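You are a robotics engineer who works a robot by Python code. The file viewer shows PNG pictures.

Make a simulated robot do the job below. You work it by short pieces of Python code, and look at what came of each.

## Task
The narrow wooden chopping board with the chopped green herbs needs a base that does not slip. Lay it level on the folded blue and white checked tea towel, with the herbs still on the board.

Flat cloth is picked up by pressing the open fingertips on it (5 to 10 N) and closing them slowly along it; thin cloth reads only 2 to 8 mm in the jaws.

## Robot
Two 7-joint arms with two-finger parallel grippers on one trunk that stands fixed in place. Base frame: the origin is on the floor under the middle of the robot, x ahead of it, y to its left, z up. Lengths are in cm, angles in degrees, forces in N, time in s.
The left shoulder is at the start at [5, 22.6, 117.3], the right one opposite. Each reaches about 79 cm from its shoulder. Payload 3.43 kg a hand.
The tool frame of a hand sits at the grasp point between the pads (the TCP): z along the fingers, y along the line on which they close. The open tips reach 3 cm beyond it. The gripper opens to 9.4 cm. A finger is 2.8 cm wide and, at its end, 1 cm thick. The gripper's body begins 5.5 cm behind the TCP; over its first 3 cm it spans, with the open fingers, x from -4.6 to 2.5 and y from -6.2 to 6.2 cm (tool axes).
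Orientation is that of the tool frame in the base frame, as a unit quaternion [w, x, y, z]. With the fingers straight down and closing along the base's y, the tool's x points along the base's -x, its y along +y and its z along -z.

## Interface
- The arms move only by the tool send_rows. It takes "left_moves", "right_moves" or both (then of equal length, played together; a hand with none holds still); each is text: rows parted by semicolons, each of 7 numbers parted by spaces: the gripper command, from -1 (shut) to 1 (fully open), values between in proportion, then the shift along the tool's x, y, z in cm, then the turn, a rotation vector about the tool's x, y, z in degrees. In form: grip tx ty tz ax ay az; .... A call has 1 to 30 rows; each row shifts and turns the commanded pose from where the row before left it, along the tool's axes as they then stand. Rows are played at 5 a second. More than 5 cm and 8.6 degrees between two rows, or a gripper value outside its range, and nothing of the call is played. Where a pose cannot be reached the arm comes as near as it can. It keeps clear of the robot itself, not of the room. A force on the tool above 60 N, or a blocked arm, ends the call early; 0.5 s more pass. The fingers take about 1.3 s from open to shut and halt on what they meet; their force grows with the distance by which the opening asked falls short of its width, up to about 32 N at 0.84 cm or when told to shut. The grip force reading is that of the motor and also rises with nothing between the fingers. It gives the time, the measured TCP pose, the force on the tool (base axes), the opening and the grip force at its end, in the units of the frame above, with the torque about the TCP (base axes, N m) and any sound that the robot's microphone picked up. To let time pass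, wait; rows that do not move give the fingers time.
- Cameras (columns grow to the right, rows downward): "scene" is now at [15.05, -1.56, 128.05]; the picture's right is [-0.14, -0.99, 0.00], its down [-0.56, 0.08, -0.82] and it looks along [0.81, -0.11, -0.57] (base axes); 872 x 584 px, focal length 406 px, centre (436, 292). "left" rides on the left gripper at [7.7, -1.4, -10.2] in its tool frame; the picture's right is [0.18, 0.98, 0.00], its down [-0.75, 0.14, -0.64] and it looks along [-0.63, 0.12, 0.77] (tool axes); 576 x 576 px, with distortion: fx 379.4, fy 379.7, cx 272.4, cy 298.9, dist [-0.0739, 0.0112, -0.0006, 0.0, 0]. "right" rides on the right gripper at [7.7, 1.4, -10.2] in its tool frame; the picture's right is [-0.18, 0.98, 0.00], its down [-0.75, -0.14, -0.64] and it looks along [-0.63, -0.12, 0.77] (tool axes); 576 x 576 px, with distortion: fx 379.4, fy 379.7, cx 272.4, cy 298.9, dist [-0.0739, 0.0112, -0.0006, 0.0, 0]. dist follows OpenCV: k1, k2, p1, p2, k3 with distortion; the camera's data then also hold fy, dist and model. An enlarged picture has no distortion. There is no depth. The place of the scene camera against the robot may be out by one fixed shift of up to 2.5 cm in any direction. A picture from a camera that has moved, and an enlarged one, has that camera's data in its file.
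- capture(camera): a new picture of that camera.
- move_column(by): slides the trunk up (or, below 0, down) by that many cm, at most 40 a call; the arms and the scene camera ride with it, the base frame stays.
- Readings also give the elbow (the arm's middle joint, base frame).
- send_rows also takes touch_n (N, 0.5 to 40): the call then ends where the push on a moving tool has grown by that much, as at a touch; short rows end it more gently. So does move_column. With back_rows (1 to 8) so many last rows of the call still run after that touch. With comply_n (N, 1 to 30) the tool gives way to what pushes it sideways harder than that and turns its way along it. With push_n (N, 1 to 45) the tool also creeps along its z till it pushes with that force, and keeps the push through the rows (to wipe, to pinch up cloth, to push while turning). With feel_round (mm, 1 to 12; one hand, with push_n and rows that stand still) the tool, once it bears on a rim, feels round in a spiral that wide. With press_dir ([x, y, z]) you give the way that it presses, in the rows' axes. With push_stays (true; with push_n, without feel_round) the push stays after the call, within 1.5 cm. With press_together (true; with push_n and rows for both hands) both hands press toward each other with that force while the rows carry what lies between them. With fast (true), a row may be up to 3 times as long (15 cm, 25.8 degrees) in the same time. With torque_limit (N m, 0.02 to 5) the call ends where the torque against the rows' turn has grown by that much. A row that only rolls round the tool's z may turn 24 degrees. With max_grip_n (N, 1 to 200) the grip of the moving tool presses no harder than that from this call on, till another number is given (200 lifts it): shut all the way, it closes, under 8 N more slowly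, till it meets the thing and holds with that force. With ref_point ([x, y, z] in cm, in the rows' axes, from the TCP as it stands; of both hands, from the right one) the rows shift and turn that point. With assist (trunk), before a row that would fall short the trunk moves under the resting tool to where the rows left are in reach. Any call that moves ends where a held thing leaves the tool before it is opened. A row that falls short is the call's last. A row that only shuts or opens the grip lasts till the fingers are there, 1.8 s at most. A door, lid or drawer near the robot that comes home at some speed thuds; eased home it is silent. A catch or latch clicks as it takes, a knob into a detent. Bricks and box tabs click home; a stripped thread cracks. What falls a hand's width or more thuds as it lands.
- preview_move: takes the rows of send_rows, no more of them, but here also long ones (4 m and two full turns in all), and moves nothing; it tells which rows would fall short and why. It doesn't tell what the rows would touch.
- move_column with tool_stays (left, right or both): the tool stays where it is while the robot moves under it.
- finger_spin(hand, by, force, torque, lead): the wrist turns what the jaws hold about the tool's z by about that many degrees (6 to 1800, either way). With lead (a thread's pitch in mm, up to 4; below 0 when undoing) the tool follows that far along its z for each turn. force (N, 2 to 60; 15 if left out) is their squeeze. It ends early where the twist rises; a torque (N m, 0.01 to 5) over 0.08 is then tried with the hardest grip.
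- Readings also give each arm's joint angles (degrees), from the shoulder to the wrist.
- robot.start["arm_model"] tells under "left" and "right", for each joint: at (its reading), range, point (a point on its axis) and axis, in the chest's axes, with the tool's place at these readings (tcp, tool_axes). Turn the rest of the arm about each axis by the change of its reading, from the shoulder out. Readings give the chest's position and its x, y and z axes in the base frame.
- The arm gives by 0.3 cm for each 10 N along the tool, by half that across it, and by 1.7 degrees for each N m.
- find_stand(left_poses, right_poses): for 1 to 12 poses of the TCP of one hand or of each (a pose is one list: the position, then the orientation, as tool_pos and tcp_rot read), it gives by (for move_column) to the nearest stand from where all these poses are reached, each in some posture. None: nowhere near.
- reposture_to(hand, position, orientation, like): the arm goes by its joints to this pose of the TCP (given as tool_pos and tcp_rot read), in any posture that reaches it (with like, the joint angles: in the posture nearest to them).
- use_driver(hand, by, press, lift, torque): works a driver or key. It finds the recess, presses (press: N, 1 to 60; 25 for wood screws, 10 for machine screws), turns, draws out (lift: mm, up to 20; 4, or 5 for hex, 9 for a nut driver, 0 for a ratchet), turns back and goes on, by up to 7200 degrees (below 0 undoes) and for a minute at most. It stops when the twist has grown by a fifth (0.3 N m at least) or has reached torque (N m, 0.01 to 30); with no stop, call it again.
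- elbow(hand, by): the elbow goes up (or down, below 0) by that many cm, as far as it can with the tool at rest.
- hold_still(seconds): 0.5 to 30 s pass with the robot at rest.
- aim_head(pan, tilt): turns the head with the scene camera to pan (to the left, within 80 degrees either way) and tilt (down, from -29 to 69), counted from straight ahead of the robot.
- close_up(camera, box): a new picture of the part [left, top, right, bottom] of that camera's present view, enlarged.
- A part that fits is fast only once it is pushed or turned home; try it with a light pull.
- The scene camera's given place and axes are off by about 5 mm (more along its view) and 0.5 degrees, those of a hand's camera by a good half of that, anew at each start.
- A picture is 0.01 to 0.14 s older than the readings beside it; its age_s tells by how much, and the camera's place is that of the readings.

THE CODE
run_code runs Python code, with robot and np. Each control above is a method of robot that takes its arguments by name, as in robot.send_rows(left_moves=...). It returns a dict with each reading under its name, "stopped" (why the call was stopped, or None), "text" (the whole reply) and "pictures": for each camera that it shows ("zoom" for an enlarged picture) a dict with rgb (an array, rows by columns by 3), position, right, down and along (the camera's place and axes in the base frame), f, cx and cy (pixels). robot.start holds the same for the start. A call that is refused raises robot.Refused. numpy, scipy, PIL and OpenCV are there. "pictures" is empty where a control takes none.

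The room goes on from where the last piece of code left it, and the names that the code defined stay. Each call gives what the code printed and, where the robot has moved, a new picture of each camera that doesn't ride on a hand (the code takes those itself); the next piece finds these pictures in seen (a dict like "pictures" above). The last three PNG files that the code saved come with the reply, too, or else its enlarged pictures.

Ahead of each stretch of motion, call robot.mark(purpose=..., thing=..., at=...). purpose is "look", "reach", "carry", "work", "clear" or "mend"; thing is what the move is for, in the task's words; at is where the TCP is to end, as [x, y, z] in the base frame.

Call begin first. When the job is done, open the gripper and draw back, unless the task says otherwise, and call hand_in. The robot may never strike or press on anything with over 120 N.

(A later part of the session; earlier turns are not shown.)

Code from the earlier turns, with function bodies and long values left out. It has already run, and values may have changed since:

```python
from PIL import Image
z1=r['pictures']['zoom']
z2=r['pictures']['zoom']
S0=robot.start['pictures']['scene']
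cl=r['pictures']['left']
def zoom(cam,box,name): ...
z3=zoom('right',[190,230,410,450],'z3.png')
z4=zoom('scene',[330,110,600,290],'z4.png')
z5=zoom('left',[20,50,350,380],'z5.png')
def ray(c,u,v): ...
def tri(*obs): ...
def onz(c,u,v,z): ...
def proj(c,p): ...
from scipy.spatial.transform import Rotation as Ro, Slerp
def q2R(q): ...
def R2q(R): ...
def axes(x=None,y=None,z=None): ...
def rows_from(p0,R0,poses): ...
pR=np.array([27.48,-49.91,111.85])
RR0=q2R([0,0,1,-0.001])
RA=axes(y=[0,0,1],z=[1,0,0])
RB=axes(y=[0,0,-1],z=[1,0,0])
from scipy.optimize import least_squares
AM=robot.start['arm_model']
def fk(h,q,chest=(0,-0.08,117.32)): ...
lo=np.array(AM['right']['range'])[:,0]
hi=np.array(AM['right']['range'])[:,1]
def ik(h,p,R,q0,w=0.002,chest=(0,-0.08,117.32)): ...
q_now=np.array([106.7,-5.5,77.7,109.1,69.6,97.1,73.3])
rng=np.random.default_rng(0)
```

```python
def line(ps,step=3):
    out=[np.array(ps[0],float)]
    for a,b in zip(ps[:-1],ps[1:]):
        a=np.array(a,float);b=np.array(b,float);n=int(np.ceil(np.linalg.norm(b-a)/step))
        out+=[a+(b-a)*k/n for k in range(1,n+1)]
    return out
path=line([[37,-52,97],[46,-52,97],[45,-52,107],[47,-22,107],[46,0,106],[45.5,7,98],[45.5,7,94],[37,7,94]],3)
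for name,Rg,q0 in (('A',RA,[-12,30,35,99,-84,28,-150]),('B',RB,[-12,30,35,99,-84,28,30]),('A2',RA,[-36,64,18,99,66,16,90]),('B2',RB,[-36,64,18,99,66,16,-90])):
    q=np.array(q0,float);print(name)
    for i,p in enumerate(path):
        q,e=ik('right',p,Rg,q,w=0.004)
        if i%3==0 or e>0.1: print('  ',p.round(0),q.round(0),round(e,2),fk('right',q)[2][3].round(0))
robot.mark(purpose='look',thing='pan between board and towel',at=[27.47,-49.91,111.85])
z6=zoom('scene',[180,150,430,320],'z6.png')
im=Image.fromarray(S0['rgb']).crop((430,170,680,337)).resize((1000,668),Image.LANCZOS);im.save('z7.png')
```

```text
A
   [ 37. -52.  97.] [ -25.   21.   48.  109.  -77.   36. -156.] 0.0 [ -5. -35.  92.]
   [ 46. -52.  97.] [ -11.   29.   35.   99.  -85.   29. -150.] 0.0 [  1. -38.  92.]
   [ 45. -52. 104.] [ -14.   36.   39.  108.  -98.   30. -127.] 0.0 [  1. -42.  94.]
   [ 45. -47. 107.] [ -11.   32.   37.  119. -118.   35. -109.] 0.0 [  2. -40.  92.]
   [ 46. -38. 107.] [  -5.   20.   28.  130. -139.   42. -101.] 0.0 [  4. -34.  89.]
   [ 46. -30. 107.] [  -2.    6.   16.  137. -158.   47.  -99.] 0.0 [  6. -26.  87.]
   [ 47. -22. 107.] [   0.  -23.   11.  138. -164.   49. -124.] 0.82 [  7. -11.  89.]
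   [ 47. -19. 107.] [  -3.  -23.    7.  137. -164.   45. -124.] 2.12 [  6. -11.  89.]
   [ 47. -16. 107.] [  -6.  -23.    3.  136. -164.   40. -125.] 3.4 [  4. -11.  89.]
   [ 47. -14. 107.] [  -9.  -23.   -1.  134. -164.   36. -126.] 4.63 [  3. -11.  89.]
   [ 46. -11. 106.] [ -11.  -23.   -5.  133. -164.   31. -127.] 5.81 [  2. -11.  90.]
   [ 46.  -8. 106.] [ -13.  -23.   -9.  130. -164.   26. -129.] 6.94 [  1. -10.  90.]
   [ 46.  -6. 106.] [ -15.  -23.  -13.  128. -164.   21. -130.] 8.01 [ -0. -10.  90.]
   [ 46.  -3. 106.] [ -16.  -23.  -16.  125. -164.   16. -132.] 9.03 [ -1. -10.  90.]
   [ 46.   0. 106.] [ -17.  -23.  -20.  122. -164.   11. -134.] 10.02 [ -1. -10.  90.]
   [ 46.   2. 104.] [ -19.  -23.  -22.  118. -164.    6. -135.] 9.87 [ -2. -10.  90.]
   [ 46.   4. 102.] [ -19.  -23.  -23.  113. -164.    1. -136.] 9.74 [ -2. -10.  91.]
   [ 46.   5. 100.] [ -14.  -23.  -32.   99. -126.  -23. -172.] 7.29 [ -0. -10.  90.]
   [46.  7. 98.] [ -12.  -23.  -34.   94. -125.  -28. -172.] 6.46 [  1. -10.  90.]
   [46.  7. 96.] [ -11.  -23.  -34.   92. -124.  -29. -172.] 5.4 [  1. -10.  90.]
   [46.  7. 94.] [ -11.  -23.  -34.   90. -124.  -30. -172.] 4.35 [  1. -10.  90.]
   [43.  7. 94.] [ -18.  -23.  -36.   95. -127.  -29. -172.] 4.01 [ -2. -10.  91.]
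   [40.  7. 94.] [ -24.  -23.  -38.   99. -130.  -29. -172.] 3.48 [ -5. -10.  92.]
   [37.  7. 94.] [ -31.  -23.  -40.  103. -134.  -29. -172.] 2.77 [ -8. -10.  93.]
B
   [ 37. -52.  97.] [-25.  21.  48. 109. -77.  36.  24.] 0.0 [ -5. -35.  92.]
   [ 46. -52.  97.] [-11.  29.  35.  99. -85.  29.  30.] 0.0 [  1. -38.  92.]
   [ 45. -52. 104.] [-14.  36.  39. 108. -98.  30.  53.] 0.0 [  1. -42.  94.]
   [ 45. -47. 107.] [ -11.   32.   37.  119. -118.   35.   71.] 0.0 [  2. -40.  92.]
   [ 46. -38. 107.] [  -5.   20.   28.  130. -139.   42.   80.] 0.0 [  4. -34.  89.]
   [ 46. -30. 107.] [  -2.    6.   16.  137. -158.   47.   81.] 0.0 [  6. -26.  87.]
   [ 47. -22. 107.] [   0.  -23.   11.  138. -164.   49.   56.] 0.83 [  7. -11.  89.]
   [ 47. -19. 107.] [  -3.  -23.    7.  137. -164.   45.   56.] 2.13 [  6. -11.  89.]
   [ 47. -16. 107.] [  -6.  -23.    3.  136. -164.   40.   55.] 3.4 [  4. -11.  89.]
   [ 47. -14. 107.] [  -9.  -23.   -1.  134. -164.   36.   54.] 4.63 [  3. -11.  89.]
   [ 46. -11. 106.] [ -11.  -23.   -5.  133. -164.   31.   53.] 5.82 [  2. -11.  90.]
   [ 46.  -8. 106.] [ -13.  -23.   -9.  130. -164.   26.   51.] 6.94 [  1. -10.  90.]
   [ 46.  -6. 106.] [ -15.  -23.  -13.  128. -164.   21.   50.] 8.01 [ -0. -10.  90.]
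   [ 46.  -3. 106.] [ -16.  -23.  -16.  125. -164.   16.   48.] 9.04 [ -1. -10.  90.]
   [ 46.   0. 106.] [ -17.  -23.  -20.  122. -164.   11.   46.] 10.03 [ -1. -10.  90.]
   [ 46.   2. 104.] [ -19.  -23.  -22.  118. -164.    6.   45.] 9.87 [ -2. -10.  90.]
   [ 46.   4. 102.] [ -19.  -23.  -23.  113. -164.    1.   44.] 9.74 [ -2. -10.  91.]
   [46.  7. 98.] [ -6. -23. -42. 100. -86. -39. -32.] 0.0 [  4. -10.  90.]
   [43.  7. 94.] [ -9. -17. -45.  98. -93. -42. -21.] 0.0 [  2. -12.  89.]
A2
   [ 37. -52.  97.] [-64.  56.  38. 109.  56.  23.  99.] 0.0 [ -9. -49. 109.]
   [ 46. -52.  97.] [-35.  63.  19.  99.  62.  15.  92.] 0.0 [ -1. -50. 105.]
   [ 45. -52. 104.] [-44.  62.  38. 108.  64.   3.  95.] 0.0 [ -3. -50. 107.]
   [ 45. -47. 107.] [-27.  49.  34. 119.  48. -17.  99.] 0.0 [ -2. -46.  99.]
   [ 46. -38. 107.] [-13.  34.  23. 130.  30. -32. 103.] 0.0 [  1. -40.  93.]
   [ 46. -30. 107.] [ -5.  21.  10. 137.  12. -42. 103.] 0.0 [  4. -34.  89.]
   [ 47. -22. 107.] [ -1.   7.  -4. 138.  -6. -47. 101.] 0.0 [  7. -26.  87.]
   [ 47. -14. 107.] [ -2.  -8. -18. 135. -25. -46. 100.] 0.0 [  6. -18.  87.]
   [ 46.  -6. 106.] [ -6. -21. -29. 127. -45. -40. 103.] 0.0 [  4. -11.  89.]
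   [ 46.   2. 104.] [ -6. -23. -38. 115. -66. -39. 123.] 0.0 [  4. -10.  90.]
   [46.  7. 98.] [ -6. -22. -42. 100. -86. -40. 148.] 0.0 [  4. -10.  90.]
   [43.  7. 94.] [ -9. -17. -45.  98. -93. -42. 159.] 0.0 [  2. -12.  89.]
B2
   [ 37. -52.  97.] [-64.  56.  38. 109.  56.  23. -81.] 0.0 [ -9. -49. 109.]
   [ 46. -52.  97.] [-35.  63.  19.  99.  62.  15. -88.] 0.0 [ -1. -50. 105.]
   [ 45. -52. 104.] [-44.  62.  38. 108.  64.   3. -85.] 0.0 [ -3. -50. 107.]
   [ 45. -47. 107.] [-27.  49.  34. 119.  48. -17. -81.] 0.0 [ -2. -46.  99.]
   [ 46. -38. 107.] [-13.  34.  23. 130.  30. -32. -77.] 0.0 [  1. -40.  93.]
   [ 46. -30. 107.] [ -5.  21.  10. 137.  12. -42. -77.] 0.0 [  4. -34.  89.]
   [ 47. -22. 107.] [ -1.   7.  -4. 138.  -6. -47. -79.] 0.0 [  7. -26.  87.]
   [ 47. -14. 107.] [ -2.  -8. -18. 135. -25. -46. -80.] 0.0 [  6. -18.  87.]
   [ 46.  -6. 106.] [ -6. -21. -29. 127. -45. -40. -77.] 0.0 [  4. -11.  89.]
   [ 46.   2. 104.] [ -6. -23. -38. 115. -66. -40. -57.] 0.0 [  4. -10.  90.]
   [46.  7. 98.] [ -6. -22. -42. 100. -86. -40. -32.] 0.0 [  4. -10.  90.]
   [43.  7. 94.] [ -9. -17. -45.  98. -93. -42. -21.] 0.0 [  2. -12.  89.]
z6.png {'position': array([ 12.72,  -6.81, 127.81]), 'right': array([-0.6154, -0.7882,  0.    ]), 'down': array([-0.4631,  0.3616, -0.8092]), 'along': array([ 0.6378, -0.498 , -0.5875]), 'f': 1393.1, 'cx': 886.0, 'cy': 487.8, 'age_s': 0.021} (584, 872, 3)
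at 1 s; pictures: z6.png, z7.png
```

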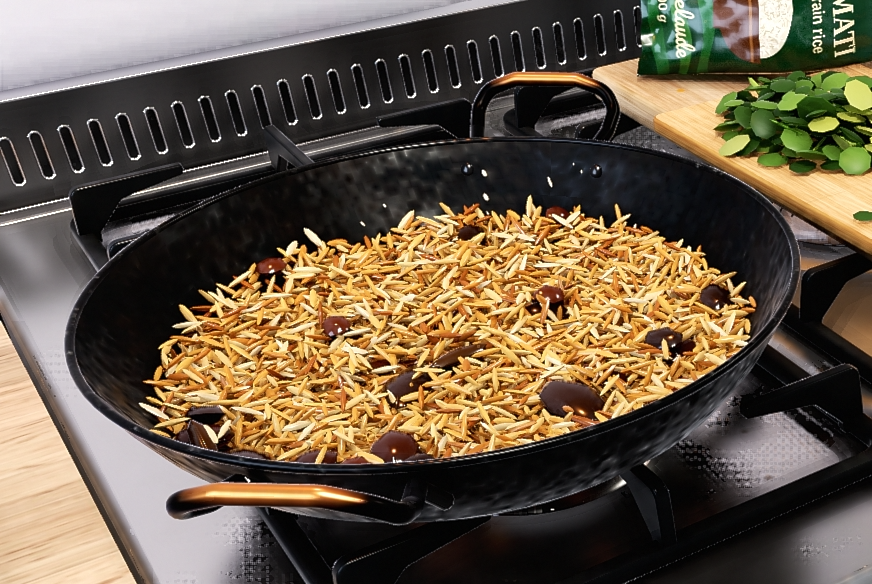

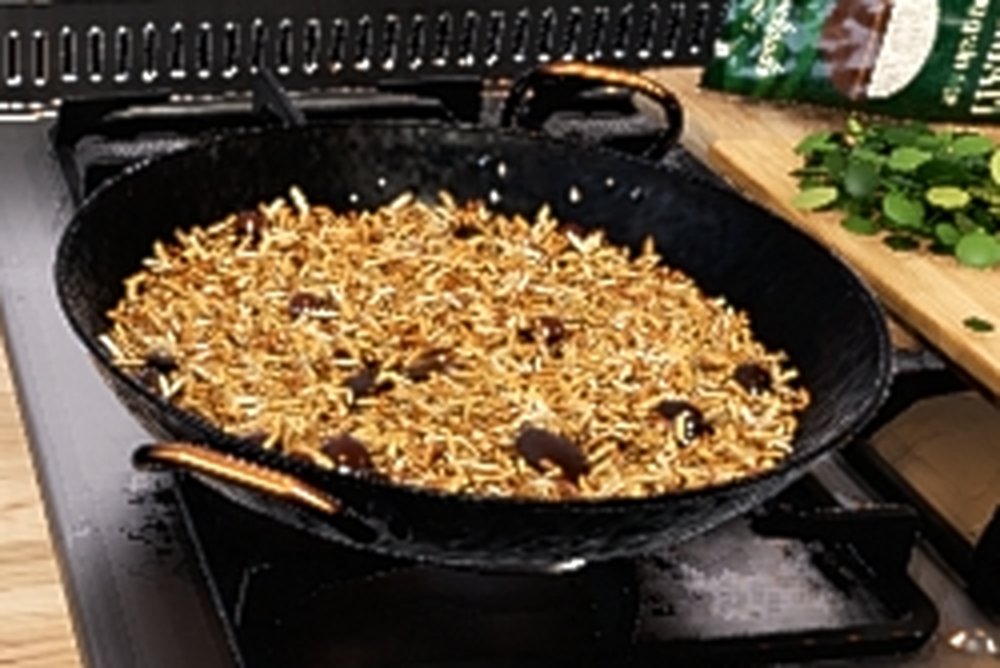

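```python
print('near handle',tri((z6,170,505),(S0,430+135/4,170+456/4)),tri((z6,378,498),(S0,430+343/4,170+510/4)))
print('far handle',tri((z6,545,77),(S0,430+598/4,170+71/4)),tri((z6,545,77),(z1,150,141)))
print('olive',tri((z6,572,396),(z1,133,372)))
for z in (100,101,102,103):
    P=np.array([onz(z6,u,v,z) for u,v in [(66,345),(130,245),(260,175),(480,139),(650,150),(760,195),(798,260),(750,345),(600,425),(400,466),(200,455),(100,410)]])
    A_=np.c_[2*P[:,:2],np.ones(len(P))];s=np.linalg.lstsq(A_,(P[:,:2]**2).sum(1),rcond=None)[0]
    P2=np.array([onz(S0,430+u/4,170+v/4,z) for u,v in [(56,270),(110,185),(250,130),(450,124),(680,165),(820,250),(892,350),(830,455),(650,500),(450,495),(250,450),(110,365)]])
    s2=np.linalg.lstsq(np.c_[2*P2[:,:2],np.ones(len(P2))],(P2[:,:2]**2).sum(1),rcond=None)[0]
    print(z,s[:2].round(1),np.sqrt(s[2]+s[0]**2+s[1]**2).round(1),s2[:2].round(1),np.sqrt(s2[2]+s2[0]**2+s2[1]**2).round(1))
hand_pts=np.array([[0,5.7,3],[0,-5.7,3],[2.5,6.2,-5.5],[-4.6,6.2,-5.5],[2.5,-6.2,-5.5],[-4.6,-6.2,-5.5],[10,1.4,-9]])
for pe in ([35,-52,98],[33,-52,101]):
    qe,e=ik('right',np.array(pe,float),RB,np.array([-25,30,45,109,103,-28,-150.]),w=0.004)
    print(pe,qe.round(0),e)
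    for s in np.linspace(0,1,11):
        p,R,pts=fk('right',q_now+(qe-q_now)*s);H=R.apply(hand_pts)+p
        print('  ',p.round(0),R.apply([0,0,1]).round(2),'maxx',H[:,0].max().round(0),'minz',H[:,2].min().round(0),'elbow',pts[3].round(0),'wrist',pts[5].round(0))
```

```text
near handle (array([ 55.81, -10.79, 100.5 ]), [0.15, 0.15]) (array([ 52.59, -16.44, 100.13]), [0.11, 0.11])
far handle (array([ 85.66, -39.27, 100.22]), [0.07, 0.07]) (array([ 96.49, -44.08,  96.05]), [0.16, 0.16])
olive (array([ 60.68, -27.25,  95.93]), [0.12, 0.12])
100 [ 67.3 -25.3] 15.1 [ 66.7 -25.2] 15.0
101 [ 65.4 -24.7] 14.5 [ 64.9 -24.4] 14.4
102 [ 63.4 -24. ] 14.0 [ 63.1 -23.5] 13.9
103 [ 61.5 -23.3] 13.4 [ 61.2 -22.7] 13.4
[35, -52, 98] [ -30.   22.   50.  112.  108.  -35. -156.] 0.0011634855715849494
   [ 27. -50. 112.] [-0. -0. -1.] maxx 32.0 minz 109.0 elbow [ 34. -22. 126.] wrist [ 27. -50. 131.]
   [ 24. -56. 109.] [-0.24 -0.27 -0.93] maxx 32.0 minz 105.0 elbow [ 35. -23. 119.] wrist [ 28. -51. 126.]
   [ 20. -61. 108.] [-0.45 -0.51 -0.73] maxx 30.0 minz 106.0 elbow [ 35. -25. 112.] wrist [ 29. -52. 122.]
   [ 18. -66. 110.] [-0.57 -0.71 -0.42] maxx 26.0 minz 107.0 elbow [ 33. -26. 105.] wrist [ 28. -52. 118.]
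   [ 17. -68. 114.] [-0.54 -0.84 -0.06] maxx 28.0 minz 106.0 elbow [ 29. -27.  99.] wrist [ 28. -52. 115.]
   [ 20. -70. 117.] [-0.36 -0.89  0.28] maxx 32.0 minz 109.0 elbow [ 24. -29.  94.] wrist [ 26. -53. 112.]
   [ 24. -69. 118.] [-0.06 -0.85  0.52] maxx 34.0 minz 110.0 elbow [ 18. -30.  91.] wrist [ 25. -53. 108.]
   [ 29. -67. 117.] [ 0.31 -0.73  0.61] maxx 35.0 minz 104.0 elbow [ 11. -32.  89.] wrist [ 23. -53. 106.]
   [ 34. -63. 113.] [ 0.66 -0.54  0.53] maxx 40.0 minz 100.0 elbow [  5. -33.  89.] wrist [ 21. -53. 103.]
   [ 36. -58. 106.] [ 0.91 -0.28  0.3 ] maxx 41.0 minz 98.0 elbow [ -2. -34.  90.] wrist [ 19. -52. 100.]
   [ 35. -52.  98.] [ 1. -0. -0.] maxx 38.0 minz 92.0 elbow [ -8. -35.  93.] wrist [ 16. -52.  98.]
[33, -52, 101] [ -35.   23.   55.  117.  108.  -35. -151.] 0.000939917223903705
   [ 27. -50. 112.] [-0. -0. -1.] maxx 32.0 minz 109.0 elbow [ 34. -22. 126.] wrist [ 27. -50. 131.]
   [ 24. -56. 108.] [-0.25 -0.26 -0.93] maxx 31.0 minz 105.0 elbow [ 35. -23. 119.] wrist [ 28. -51. 126.]
   [ 19. -61. 108.] [-0.47 -0.49 -0.73] maxx 29.0 minz 105.0 elbow [ 35. -25. 112.] wrist [ 28. -52. 121.]
   [ 16. -65. 109.] [-0.6  -0.68 -0.42] maxx 24.0 minz 106.0 elbow [ 33. -26. 105.] wrist [ 27. -52. 117.]
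   [ 15. -68. 113.] [-0.58 -0.81 -0.05] maxx 25.0 minz 106.0 elbow [ 29. -28.  99.] wrist [ 26. -53. 114.]
   [ 17. -69. 117.] [-0.41 -0.86  0.3 ] maxx 29.0 minz 108.0 elbow [ 23. -29.  94.] wrist [ 24. -53. 111.]
   [ 21. -69. 119.] [-0.1  -0.83  0.55] maxx 31.0 minz 110.0 elbow [ 17. -30.  90.] wrist [ 23. -53. 108.]
   [ 26. -66. 118.] [ 0.28 -0.72  0.64] maxx 31.0 minz 106.0 elbow [ 10. -32.  89.] wrist [ 21. -53. 106.]
   [ 31. -63. 115.] [ 0.64 -0.53  0.56] maxx 37.0 minz 102.0 elbow [  3. -33.  89.] wrist [ 19. -53. 104.]
   [ 34. -58. 109.] [ 0.9  -0.28  0.32] maxx 39.0 minz 101.0 elbow [ -4. -35.  91.] wrist [ 16. -52. 103.]
   [ 33. -52. 101.] [ 1. -0. -0.] maxx 36.0 minz 95.0 elbow [-10. -36.  94.] wrist [ 14. -52. 101.]
at 1 s; pictures: none, as the robot has not moved
```

```python
pe=[35,-51.8,97.5]
qe,e=ik('right',np.array(pe,float),RB,np.array([-36,34,43,111,104,-24,-145.]),w=0.004);print(qe.round(0))
robot.mark(purpose='reach',thing='narrow wooden chopping board',at=[46,-51.8,96.8])
try:
    r=robot.reposture_to(hand='right',position=pe,orientation=R2q(RB),like=[float(x) for x in qe])
    print(r['text'])
    c2=robot.capture(camera='right')['pictures']['right'];Image.fromarray(c2['rgb']).save('c2.png')
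except robot.Refused as ex: print('refused',ex)
```

```text
[ -32.   23.   49.  112.  112.  -32. -159.]
clock: 7.6
left_tool_pos: [47.77, 14.05, 119.47]
left_tcp_rot: [0.0, 0.001, 1.0, 0.0]
left_ft_force: [0.2, 0.0, 0.2]
left_ft_torque: [-0.02, 0.01, 0.02]
left_opening: 9.4
left_gripper_force: 0.1
left_joint angles: [123.5, 28.4, -101.0, 79.9, -62.0, 100.5, -128.8]
left_elbow: [28.37, 35.6, 132.29]
right_tool_pos: [34.96, -51.71, 97.52]
right_tcp_rot: [0.5, -0.5, 0.5, -0.5]
right_ft_force: [0.0, 0.2, 0.3]
right_ft_torque: [0.02, 0.02, 0.03]
right_opening: 9.39
right_gripper_force: 0.3
right_joint angles: [-64.7, 50.0, 41.5, 111.6, 42.8, 20.2, -70.6]
right_elbow: [-11.13, -46.64, 108.11]
trunk travel left (down, up): [-20.0, 6.7]
chest position: [-0.0, -0.08, 117.29]
chest axes: [[1.0, 0.0, 0.0], [0.0, 1.0, -0.0001], [0.0, 0.0001, 1.0]]
head pan, tilt: [-38.0, 36.0]
at 8 s; pictures: scene, c2.png
```

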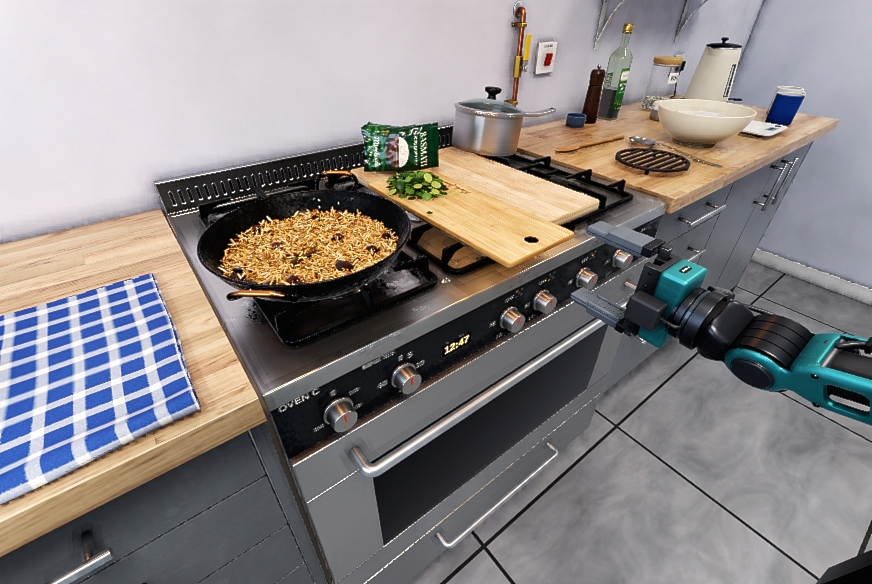

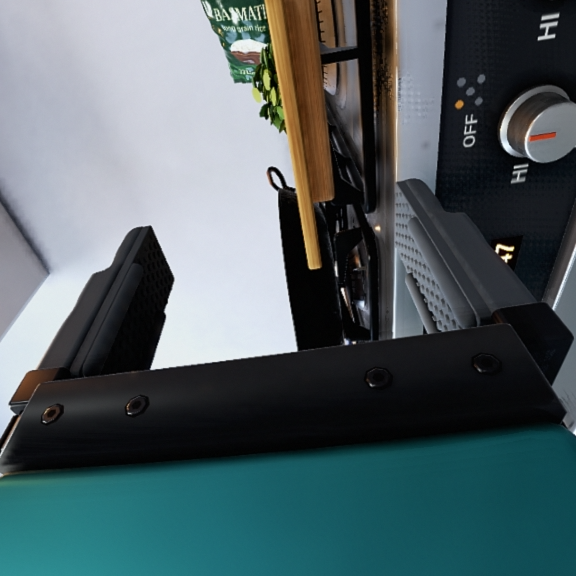

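```python
last=r
z8=zoom('right',[220,60,440,280],'z8.png')
z9=zoom('scene',[340,110,680,340],'z9.png')
pR=np.array([35,-51.8,97.5])
for mid in ([47,-22,107],[50,-22,107]):
    path=line([pR,[46,-52,96.8],[45,-52,106],mid,[46,0,106],[45.5,7,98],[45.5,7,93.5],[37,7,93.5]],6)[1:]
    r=robot.preview_move(right_moves=rows_from(pR,RB,[(0,p,RB) for p in path]));print(len(path),r['text'])
```

```text
z8.png {'position': array([ 24.88, -59.52,  95.92]), 'right': array([-6.000e-04,  1.845e-01, -9.828e-01]), 'down': array([-0.6414,  0.754 ,  0.142 ]), 'along': array([0.7671, 0.6305, 0.118 ]), 'f': 949.3, 'cx': 136.6, 'cy': 623.2, 'age_s': 0.019} (576, 576, 3)
z9.png {'position': array([ 12.72,  -6.8 , 127.78]), 'right': array([-0.6155, -0.7881,  0.    ]), 'down': array([-0.4631,  0.3616, -0.8092]), 'along': array([ 0.6378, -0.4981, -0.5875]), 'f': 1029.7, 'cx': 248.1, 'cy': 462.1, 'age_s': 0.016} (584, 872, 3)
19 every row is in reach
19 every row is in reach
at 8 s; pictures: scene, z8.png, z9.png
```

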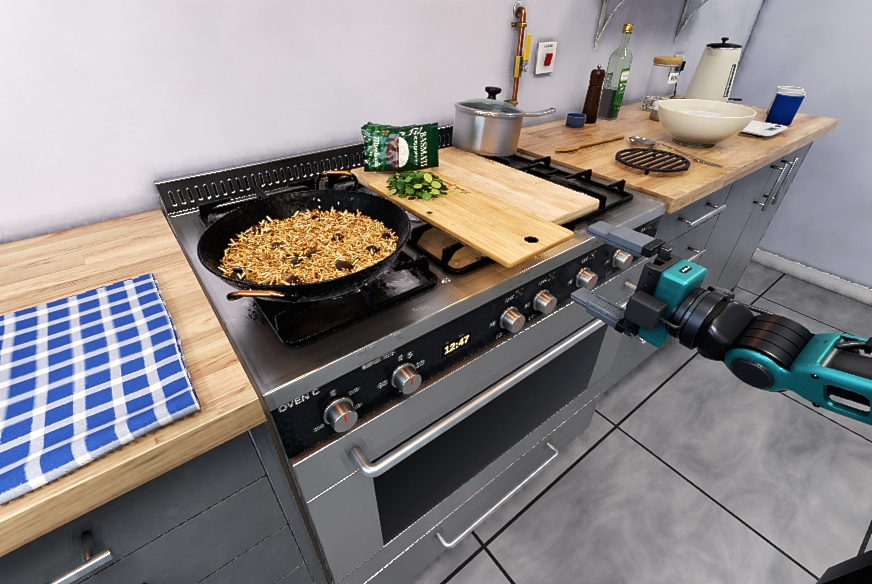

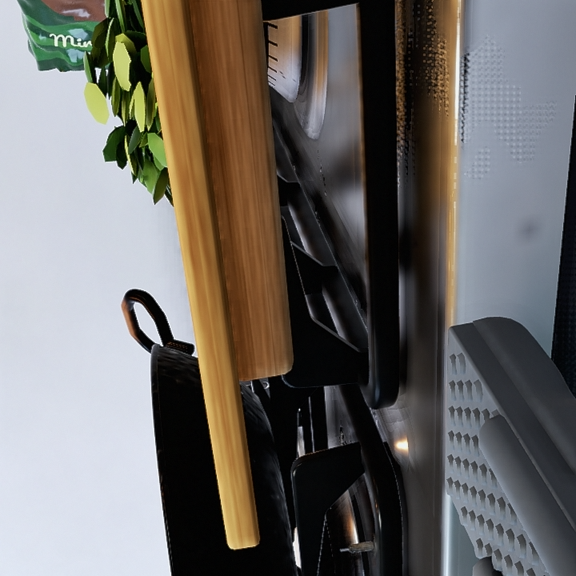

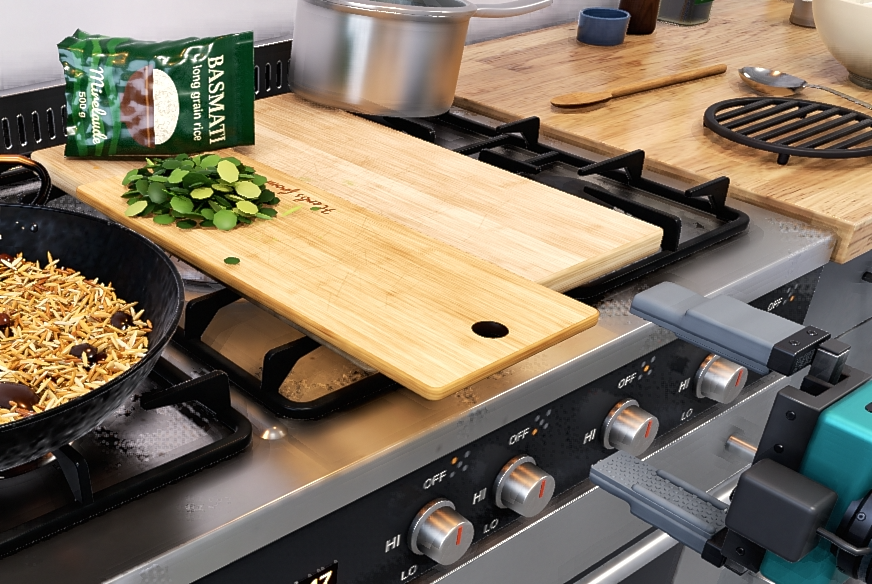

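```python
def onx(c,u,v,x):
    o,d=ray(c,u,v);return (o+d*(x-o[0])/d[0]).round(2)
def ony(c,u,v,y):
    o,d=ray(c,u,v);return (o+d*(y-o[1])/d[1]).round(2)
print('corner top',tri((z8,229,548),(z3,460,229)),'corner bottom',tri((z8,259,546),(z3,453,215)))
for x in (44,44.5):
    print(x,[onx(z8,u,v,x) for u,v in [(226,530),(259,530),(200,350),(236,350),(140,0),(181,0)]])
print('big board',[onx(z8,u,v,50.5) for u,v in [(238,379),(293,370),(262,0)]])
print('stove top edge',[onx(z8,u,v,46.3) for u,v in [(457,100),(448,320)]], 'grate',onx(z8,372,400,53),onx(z8,398,395,53))
print('pan rim',onx(z8,152,400,55),onx(z8,152,400,65),'handle',tri((z8,125,297),(z6,545,77)))
for z in (96.7,97.0,97.3):
    print(z,'z3',onz(z3,460,229,z),onz(z3,60,287,z),onz(z3,260,305,z),'| z9',onz(z9,436,392,z),onz(z9,601,313,z),onz(z9,490,329,z),onz(z9,75,188,z),onz(z9,250,160,z),onz(z9,540,285,z),onz(z9,330,195,z))
# scene camera offset from finger tip
for p in ([38,-50.4,102.2],[38,-53.2,102.2],[38,-50.4,92.8],[38,-53.2,92.8]): print(p,proj(z9,p).round(0),proj(z8,p).round(0))
```

```text
corner top (array([ 45.23, -44.47,  96.06]), [0.35, 0.35]) corner bottom (array([ 45.14, -44.53,  95.3 ]), [0.28, 0.28])
44 [array([ 44.  , -46.3 ,  96.19]), array([ 44.  , -46.15,  95.4 ]), array([ 44.  , -50.96,  96.15]), array([ 44.  , -50.82,  95.4 ]), array([ 44.  , -57.33,  96.26]), array([ 44.  , -57.2 ,  95.58])]
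44.5 [array([ 44.5 , -45.96,  96.19]), array([ 44.5 , -45.8 ,  95.38]), array([ 44.5 , -50.74,  96.16]), array([ 44.5 , -50.6 ,  95.39]), array([ 44.5 , -57.27,  96.27]), array([ 44.5 , -57.14,  95.57])]
big board [array([ 50.5 , -46.98,  95.27]), array([ 50.5 , -46.96,  93.69]), array([ 50.5 , -56.07,  93.65])]
stove top edge [array([ 46.3 , -54.22,  90.34]), array([ 46.3 , -49.6 ,  90.42])] grate [ 53.   -44.23  91.05] [ 53.   -44.25  90.22]
pan rim [ 55.   -44.55  98.17] [ 65.   -39.58  98.92] handle (array([ 83.03, -37.96, 100.99]), [0.33, 0.33])
96.7 z3 [ 44.28 -44.34  96.7 ] [ 44.52 -59.05  96.7 ] [ 46.86 -51.88  96.7 ] | z9 [ 45.24 -45.71  96.7 ] [ 45.36 -61.02  96.7 ] [ 48.32 -53.78  96.7 ] [ 84.93 -45.38  96.7 ] [ 81.3  -60.57  96.7 ] [ 50.36 -61.13  96.7 ] [ 71.08 -60.68  96.7 ]
97.0 z3 [ 43.98 -44.39  97.  ] [ 44.22 -58.92  97.  ] [ 46.53 -51.84  97.  ] | z9 [ 44.92 -45.33  97.  ] [ 45.04 -60.5   97.  ] [ 47.97 -53.33  97.  ] [ 84.24 -45.01  97.  ] [ 80.64 -60.05  97.  ] [ 50.   -60.61  97.  ] [ 70.51 -60.16  97.  ]
97.3 z3 [ 43.69 -44.44  97.3 ] [ 43.92 -58.8   97.3 ] [ 46.21 -51.8   97.3 ] | z9 [ 44.61 -44.96  97.3 ] [ 44.73 -59.98  97.3 ] [ 47.63 -52.88  97.3 ] [ 83.54 -44.63  97.3 ] [ 79.98 -59.53  97.3 ] [ 49.63 -60.08  97.3 ] [ 69.95 -59.64  97.3 ]
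[38, -50.4, 102.2] [614. 330.] [-121.  586.]
[38, -53.2, 102.2] [647. 314.] [-185.  446.]
[38, -50.4, 92.8] [580. 477.] [428. 501.]
[38, -53.2, 92.8] [610. 459.] [430. 339.]
at 8 s; pictures: none, as the robot has not moved
```

```python
def G(w): return -1+2*w/9.4
cmd={'p':np.array([35,-51.8,97.5]),'R':RB}
def sm(s): return s*s*(3-2*s)
def send(poses,**kw):
    r=robot.send_rows(right_moves=rows_from(cmd['p'],cmd['R'],poses),**kw)
    if r['stopped'] is None:
        cmd['p']=np.array(poses[-1][1],float);cmd['R']=poses[-1][2]
    else:
        cmd['p']=np.array(r['right_tool_pos']);cmd['R']=q2R(r['right_tcp_rot'])
    show(r);return r
def show(r):
    print('stopped',r['stopped'],'t',r['clock'])
    print('\n'.join(l for l in r['text'].split('\n') if not l.startswith(('left_','chest axes','head','trunk'))))
    R=q2R(r['right_tcp_rot']);print('z axis',R.apply([0,0,1]).round(3),'x axis',R.apply([1,0,0]).round(3))
cmd['p']=np.array(last['right_tool_pos'])
p0=cmd['p'].copy();p1=np.array([46.4,-51.8,95.85]);N=12
poses=[]
for k in range(1,N+1):
    s=k/N;p=p0+(p1-p0)*sm(s);p[2]=p0[2]+(p1[2]-p0[2])*sm(min(1,s*2))
    poses.append((G(9.4+(3.6-9.4)*min(1,s*2.4)),p,RB))
robot.mark(purpose='reach',thing='narrow wooden chopping board',at=list(p1))
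r=send(poses);last=r
c3=robot.capture(camera='right')['pictures']['right'];Image.fromarray(c3['rgb']).save('c3.png')
z10=zoom('right',[160,120,420,380],'z10.png')
z11=zoom('scene',[440,170,640,304],'z11.png')
```

```text
stopped None t 10.3
clock: 10.3
right_tool_pos: [46.5, -51.7, 96.01]
right_tcp_rot: [0.5, -0.5, 0.5, -0.5]
right_ft_force: [0.3, 0.8, 0.1]
right_ft_torque: [0.02, 0.01, 0.01]
right_opening: 3.59
right_gripper_force: 0.2
right_joint angles: [-29.1, 57.3, 17.5, 97.0, 40.9, 11.2, -71.6]
right_elbow: [-0.88, -48.58, 102.21]
right joints allow a turn about the tool's z of: [270.0, -190.0]
chest position: [-0.04, -0.02, 117.15]
z axis [1. 0. 0.] x axis [ 0. -1.  0.]
z10.png {'position': array([ 36.43, -59.56,  94.36]), 'right': array([ 0.0017,  0.185 , -0.9828]), 'down': array([-0.6445,  0.7516,  0.1403]), 'along': array([0.7646, 0.6332, 0.1205]), 'f': 819.5, 'cx': 248.2, 'cy': 397.3, 'age_s': 0.042} (576, 576, 3)
z11.png {'position': array([ 12.72,  -6.81, 127.68]), 'right': array([-0.6155, -0.7881,  0.    ]), 'down': array([-0.463 ,  0.3616, -0.8092]), 'along': array([ 0.6378, -0.4981, -0.5875]), 'f': 1767.4, 'cx': -17.3, 'cy': 531.7, 'age_s': 0.039} (584, 872, 3)
at 10 s; pictures: scene, c3.png, z10.png, z11.png
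```

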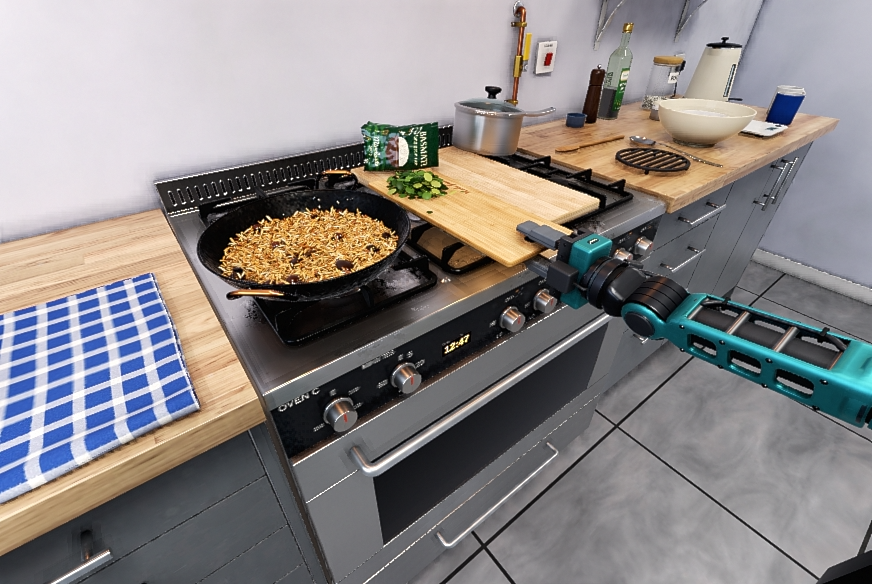

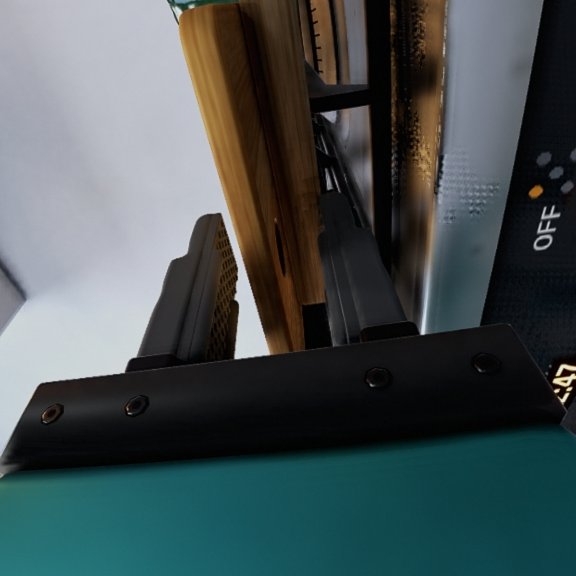

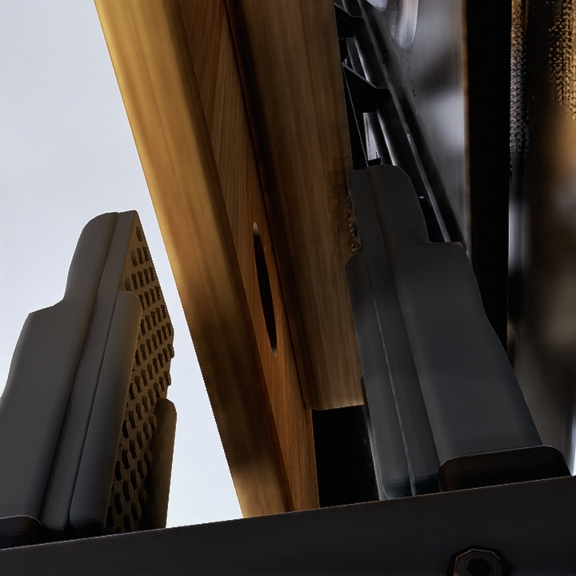

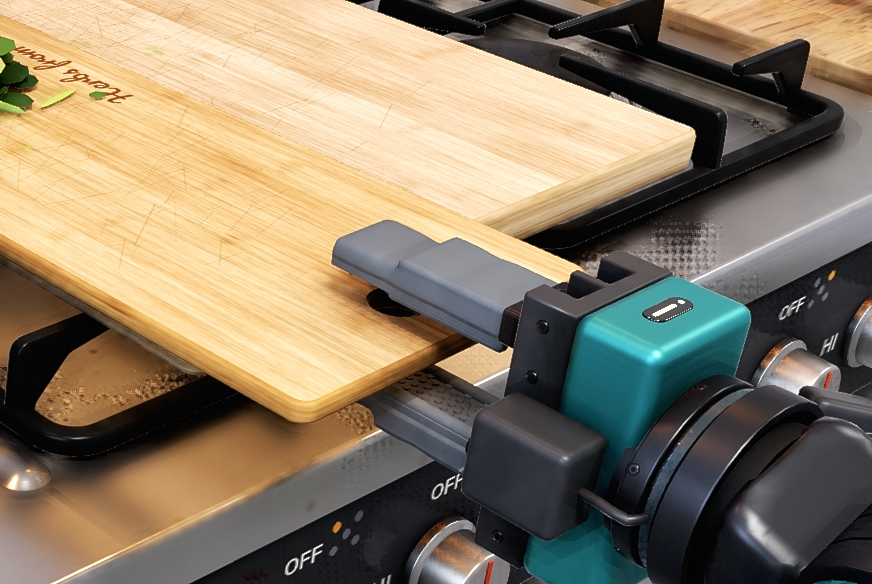

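```python
print('hole underside',tri((z10,265,288),(z3,260,305)))
print('right corner top',tri((c3,181,14),(z3,60,287)),'bottom',tri((c3,237,4),(z3,66,270)))
for x in (44.7,45,45.3):
    print(x,[onx(z10,u,v,x) for u,v in [(95,0),(180,0),(173,280),(237,280),(243,515),(290,512)]])
for p in ([49.5,-53.1,97.8],[49.5,-53.1,94.2]): print(p,proj(z10,p).round(0))
print('tips',ony(z10,136,211,-53.1),ony(z10,347,171,-53.1))
print('big board corner',tri((z10,312,408),(z8,238,379)),tri((z10,362,404),(z8,293,372)))
```

```text
hole underside (array([ 48.22, -52.08,  95.47]), [0.04, 0.04])
right corner top (array([ 45.15, -59.45,  96.09]), [0.14, 0.14]) bottom (array([ 45.34, -59.39,  95.02]), [0.14, 0.14])
44.7 [array([ 44.7 , -57.76,  96.17]), array([ 44.7 , -57.61,  95.39]), array([ 44.7 , -54.65,  96.2 ]), array([ 44.7 , -54.51,  95.46]), array([ 44.7 , -50.45,  96.17]), array([ 44.7 , -50.39,  95.46])]
45 [array([ 45.  , -57.7 ,  96.24]), array([ 45.  , -57.54,  95.43]), array([ 45.  , -54.47,  96.27]), array([ 45.  , -54.33,  95.5 ]), array([ 45.  , -50.12,  96.23]), array([ 45.  , -50.06,  95.5 ])]
45.3 [array([ 45.3 , -57.63,  96.31]), array([ 45.3 , -57.47,  95.47]), array([ 45.3 , -54.29,  96.33]), array([ 45.3 , -54.14,  95.54]), array([ 45.3 , -49.79,  96.3 ]), array([ 45.3 , -49.73,  95.54])]
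[49.5, -53.1, 97.8] [126. 223.]
[49.5, -53.1, 94.2] [328. 188.]
tips [ 49.9  -53.1   97.66] [ 50.03 -53.1   93.83]
big board corner (array([ 51.41, -46.53,  95.26]), [0.01, 0.01]) (array([ 51.06, -46.68,  93.86]), [0.22, 0.22])
at 10 s; pictures: none, as the robot has not moved
```

```python
cmd['p']=np.array(last['right_tool_pos']);p=cmd['p']+[0,-0.1,0.12]
poses=[(G(w),p,RB) for w in (2.8,2.1,1.5,1.0,0.5,0,0)]
r=send(poses);last=r
c4=robot.capture(camera='right')['pictures']['right'];Image.fromarray(c4['rgb']).save('c4.png')
z12=zoom('scene',[340,110,640,310],'z12.png')
```

```text
stopped None t 12.3
clock: 12.3
right_tool_pos: [46.52, -52.02, 95.97]
right_tcp_rot: [0.501, -0.501, 0.498, -0.5]
right_ft_force: [0.6, 0.0, 2.1]
right_mean force: [-0.01, -0.36, 1.67]
right_ft_torque: [0.02, 0.04, 0.01]
right_opening: 1.29
right_gripper_force: 32.3
right_joint angles: [-29.0, 57.7, 17.5, 96.8, 40.9, 11.3, -71.4]
right_elbow: [-0.74, -48.54, 102.83]
right joints allow a turn about the tool's z of: [270.0, -190.0]
chest position: [-0.06, -0.0, 117.15]
z axis [1.    0.004 0.002] x axis [ 0.004 -1.     0.002]
z12.png {'position': array([ 12.7 ,  -6.79, 127.69]), 'right': array([-0.6155, -0.7881,  0.    ]), 'down': array([-0.4629,  0.3615, -0.8094]), 'along': array([ 0.6379, -0.4982, -0.5873]), 'f': 1178.8, 'cx': 279.0, 'cy': 530.3, 'age_s': 0.037} (584, 872, 3)
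at 12 s; pictures: scene, c4.png, z12.png
```

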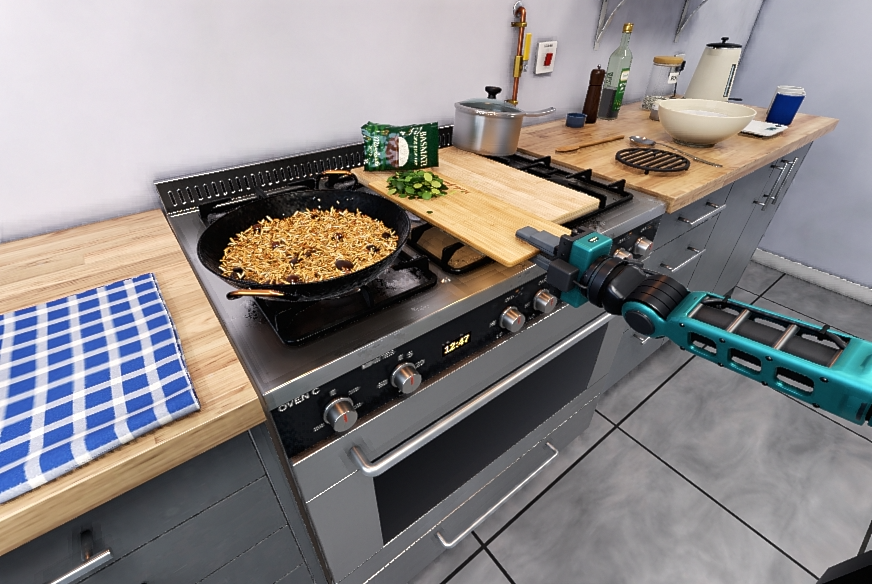

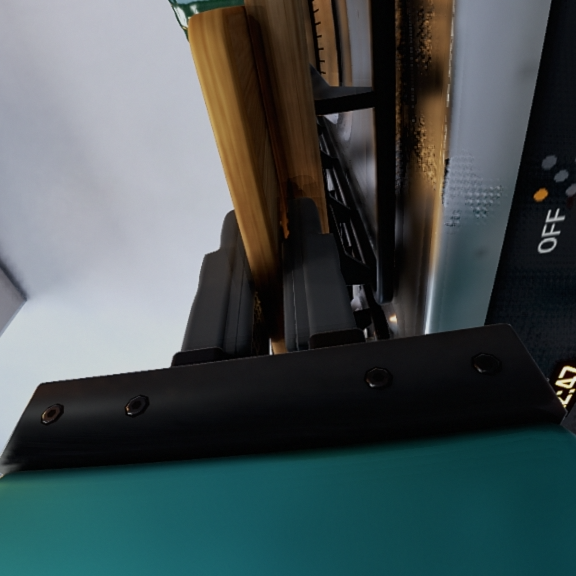

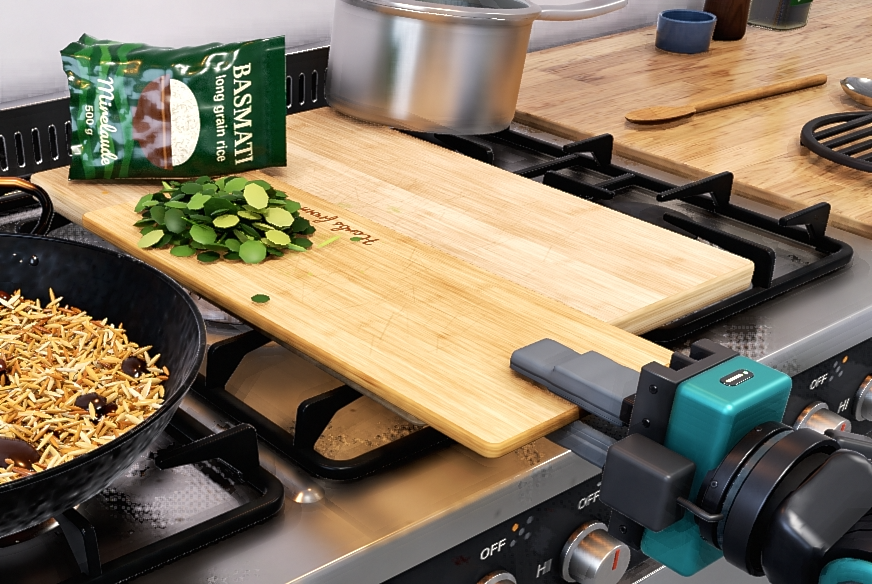

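```python
def pitch(d,roll=0,yaw=0): return Ro.from_euler('z',yaw,degrees=True)*Ro.from_euler('y',-d,degrees=True)*Ro.from_euler('x',roll,degrees=True)*RB
robot.mark(purpose='carry',thing='narrow wooden chopping board with the herbs',at=[46.5,7,93])
p0=np.array(last['right_tool_pos']);cmd['p']=p0.copy();cmd['R']=RB
N=8;poses=[]
for k in range(1,N+1):
    s=sm(k/N);poses.append((-1,p0+np.array([-1.8,0,3.5])*s,pitch(1.5*min(1,2*k/N))))
r=send(poses);last=r
c5=robot.capture(camera='right')['pictures']['right'];Image.fromarray(c5['rgb']).save('c5.png')
z13=zoom('scene',[340,110,640,310],'z13.png')
```

```text
stopped None t 14.8
clock: 14.8
right_tool_pos: [44.67, -52.01, 99.46]
right_tcp_rot: [-0.505, 0.494, -0.493, 0.509]
right_ft_force: [0.3, -0.2, -4.0]
right_ft_torque: [0.03, 0.66, 0.01]
right_opening: 1.29
right_gripper_force: 31.6
right_joint angles: [-37.4, 56.8, 27.9, 103.3, 40.9, 8.9, -69.9]
right_elbow: [-3.23, -48.6, 103.1]
right joints allow a turn about the tool's z of: [270.0, -200.0]
chest position: [-0.01, -0.04, 117.15]
z axis [ 1.    -0.003  0.027] x axis [-0.003 -1.     0.005]
z13.png {'position': array([ 12.75,  -6.83, 127.68]), 'right': array([-0.6155, -0.7881,  0.    ]), 'down': array([-0.4633,  0.3618, -0.809 ]), 'along': array([ 0.6376, -0.4979, -0.5878]), 'f': 1178.8, 'cx': 279.0, 'cy': 530.3, 'age_s': 0.027} (584, 872, 3)
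at 15 s; pictures: scene, c5.png, z13.png
```

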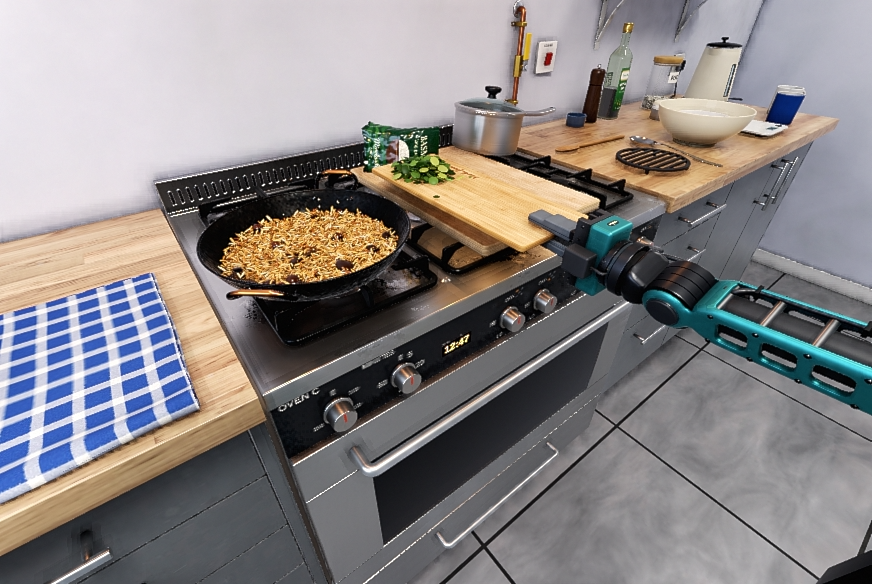

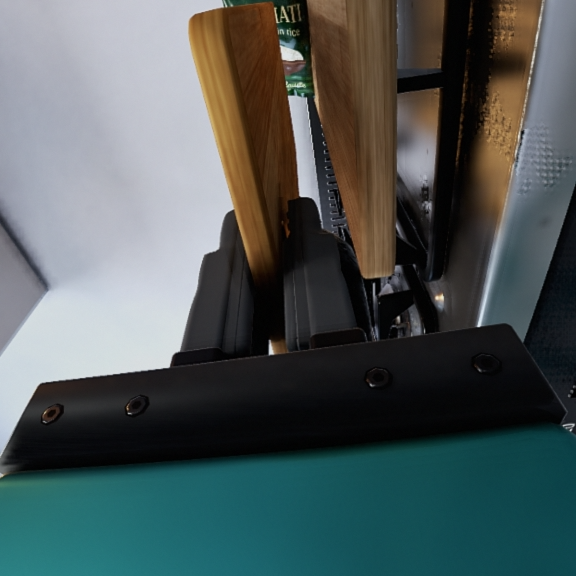

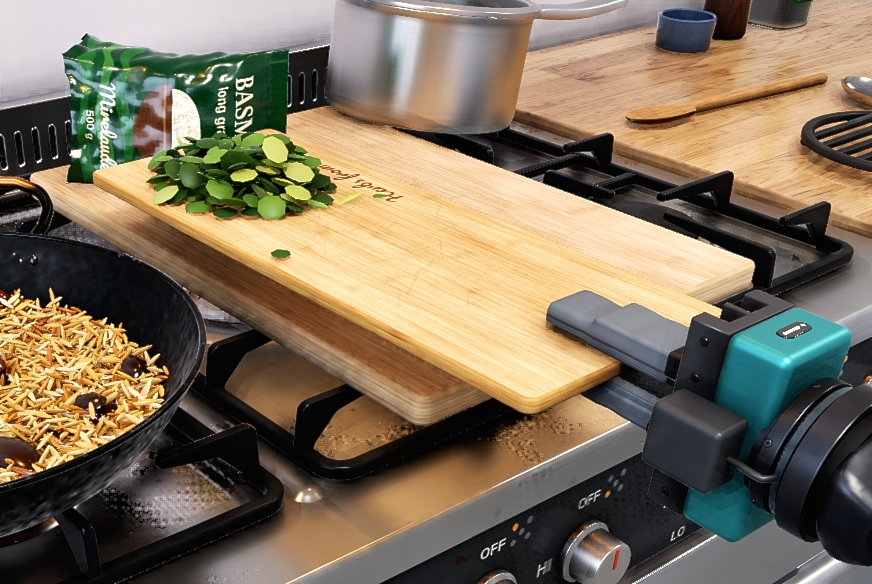

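```python
a=onz(z12,84,213,97.0);b=onz(z12,491,447,97.0);print(a,b)
print('now',ony(z13,95,175,a[1]-0.1),ony(z13,528,403,b[1]))
print('now by x',onx(z13,95,175,a[0]-1.85),onx(z13,528,403,b[0]-1.85))
print('bag before',onz(z12,287,166,97),onz(z12,70,181,95.9),onz(z12,262,170,97))
z14=zoom('scene',[340,105,480,199],'z14.png')
z15=zoom('right',[200,0,340,140],'z15.png')
# fit the scene camera's fixed shift from points seen by the hand cameras
def shifted(c,d):
    c=dict(c);c['position']=np.array(c['position'])+d;return c
sets=[([(z1,632,505),(z4,581,501),(z9,436,392)],[(z3,459,227),(z8,229,548)]),
      ([(z9,601,313)],[(z3,60,287),(c3,181,14)]),
      ([(z2,673,450)],[(z5,92,67)]),([(z2,112,506)],[(z5,512,147)]),([(z2,268,116)],[(z5,422,524)]),
      ([(S0,461,379)],[(cl,12,52)]),([(z1,726,453),(z4,650,421),(z9,490,329)],[(z3,260,305)])]
def res(d):
    out=[]
    for s,h in sets: out+=tri_res([(shifted(c,d),u,v) for c,u,v in s]+h)
    o,dd=ray(shifted(z11,d),333,262);P=np.array([49.5,-50.3,97.8]);out+=list(np.cross(dd,P-o))
    return np.r_[out,0.1*d]
def tri_res(obs):
    A=np.zeros((3,3));b=np.zeros(3);R=[]
    for c,u,v in obs:
        o,d=ray(c,u,v);M=np.eye(3)-np.outer(d,d);A+=M;b+=M@o;R.append((o,M))
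    p=np.linalg.solve(A,b);return [x for o,M in R for x in M@(p-o)]
D=least_squares(res,np.zeros(3)).x;print('shift',D)
for s,h in sets: print(tri(*([(shifted(c,D),u,v) for c,u,v in s]+h)))
```

```text
[ 84.5  -45.43  97.  ] [ 45.12 -45.32  97.  ]
now [ 82.59 -45.53 100.17] [ 43.26 -45.32 100.3 ]
now by x [ 82.65 -45.56 100.15] [ 43.27 -45.33 100.29]
bag before [ 83.41 -62.79  97.  ] [ 93.6  -49.39  95.9 ] [ 83.87 -60.72  97.  ]
z14.png {'position': array([ 12.75,  -6.83, 127.68]), 'right': array([-0.6155, -0.7881,  0.    ]), 'down': array([-0.4633,  0.3618, -0.809 ]), 'along': array([ 0.6376, -0.4979, -0.5878]), 'f': 2519.5, 'cx': 597.5, 'cy': 1161.8, 'age_s': 0.027} (584, 872, 3)
z15.png {'position': array([ 34.58, -59.65,  97.65]), 'right': array([ 0.0261,  0.1806, -0.9832]), 'down': array([-0.6419,  0.757 ,  0.122 ]), 'along': array([0.7664, 0.6279, 0.1357]), 'f': 1434.4, 'cx': 297.4, 'cy': 1183.6, 'age_s': 0.031} (576, 576, 3)
shift [ 1.01555493 -0.39072966 -1.72683196]
(array([ 45.05, -44.57,  96.09]), [0.13, 0.07, 0.09, 0.38, 0.36])
(array([ 45.18, -59.45,  96.09]), [0.02, 0.14, 0.14])
(array([49.36, -4.35, 92.12]), [0.18, 0.18])
(array([49.31, 17.99, 92.06]), [0.07, 0.07])
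(array([81.52, 18.13, 91.77]), [0.04, 0.04])
(array([47.53, -9.28, 92.  ]), [0.05, 0.05])
(array([ 47.62, -51.96,  96.29]), [0.1, 0.11, 0.14, 0.22])
at 15 s; pictures: z14.png, z15.png
```

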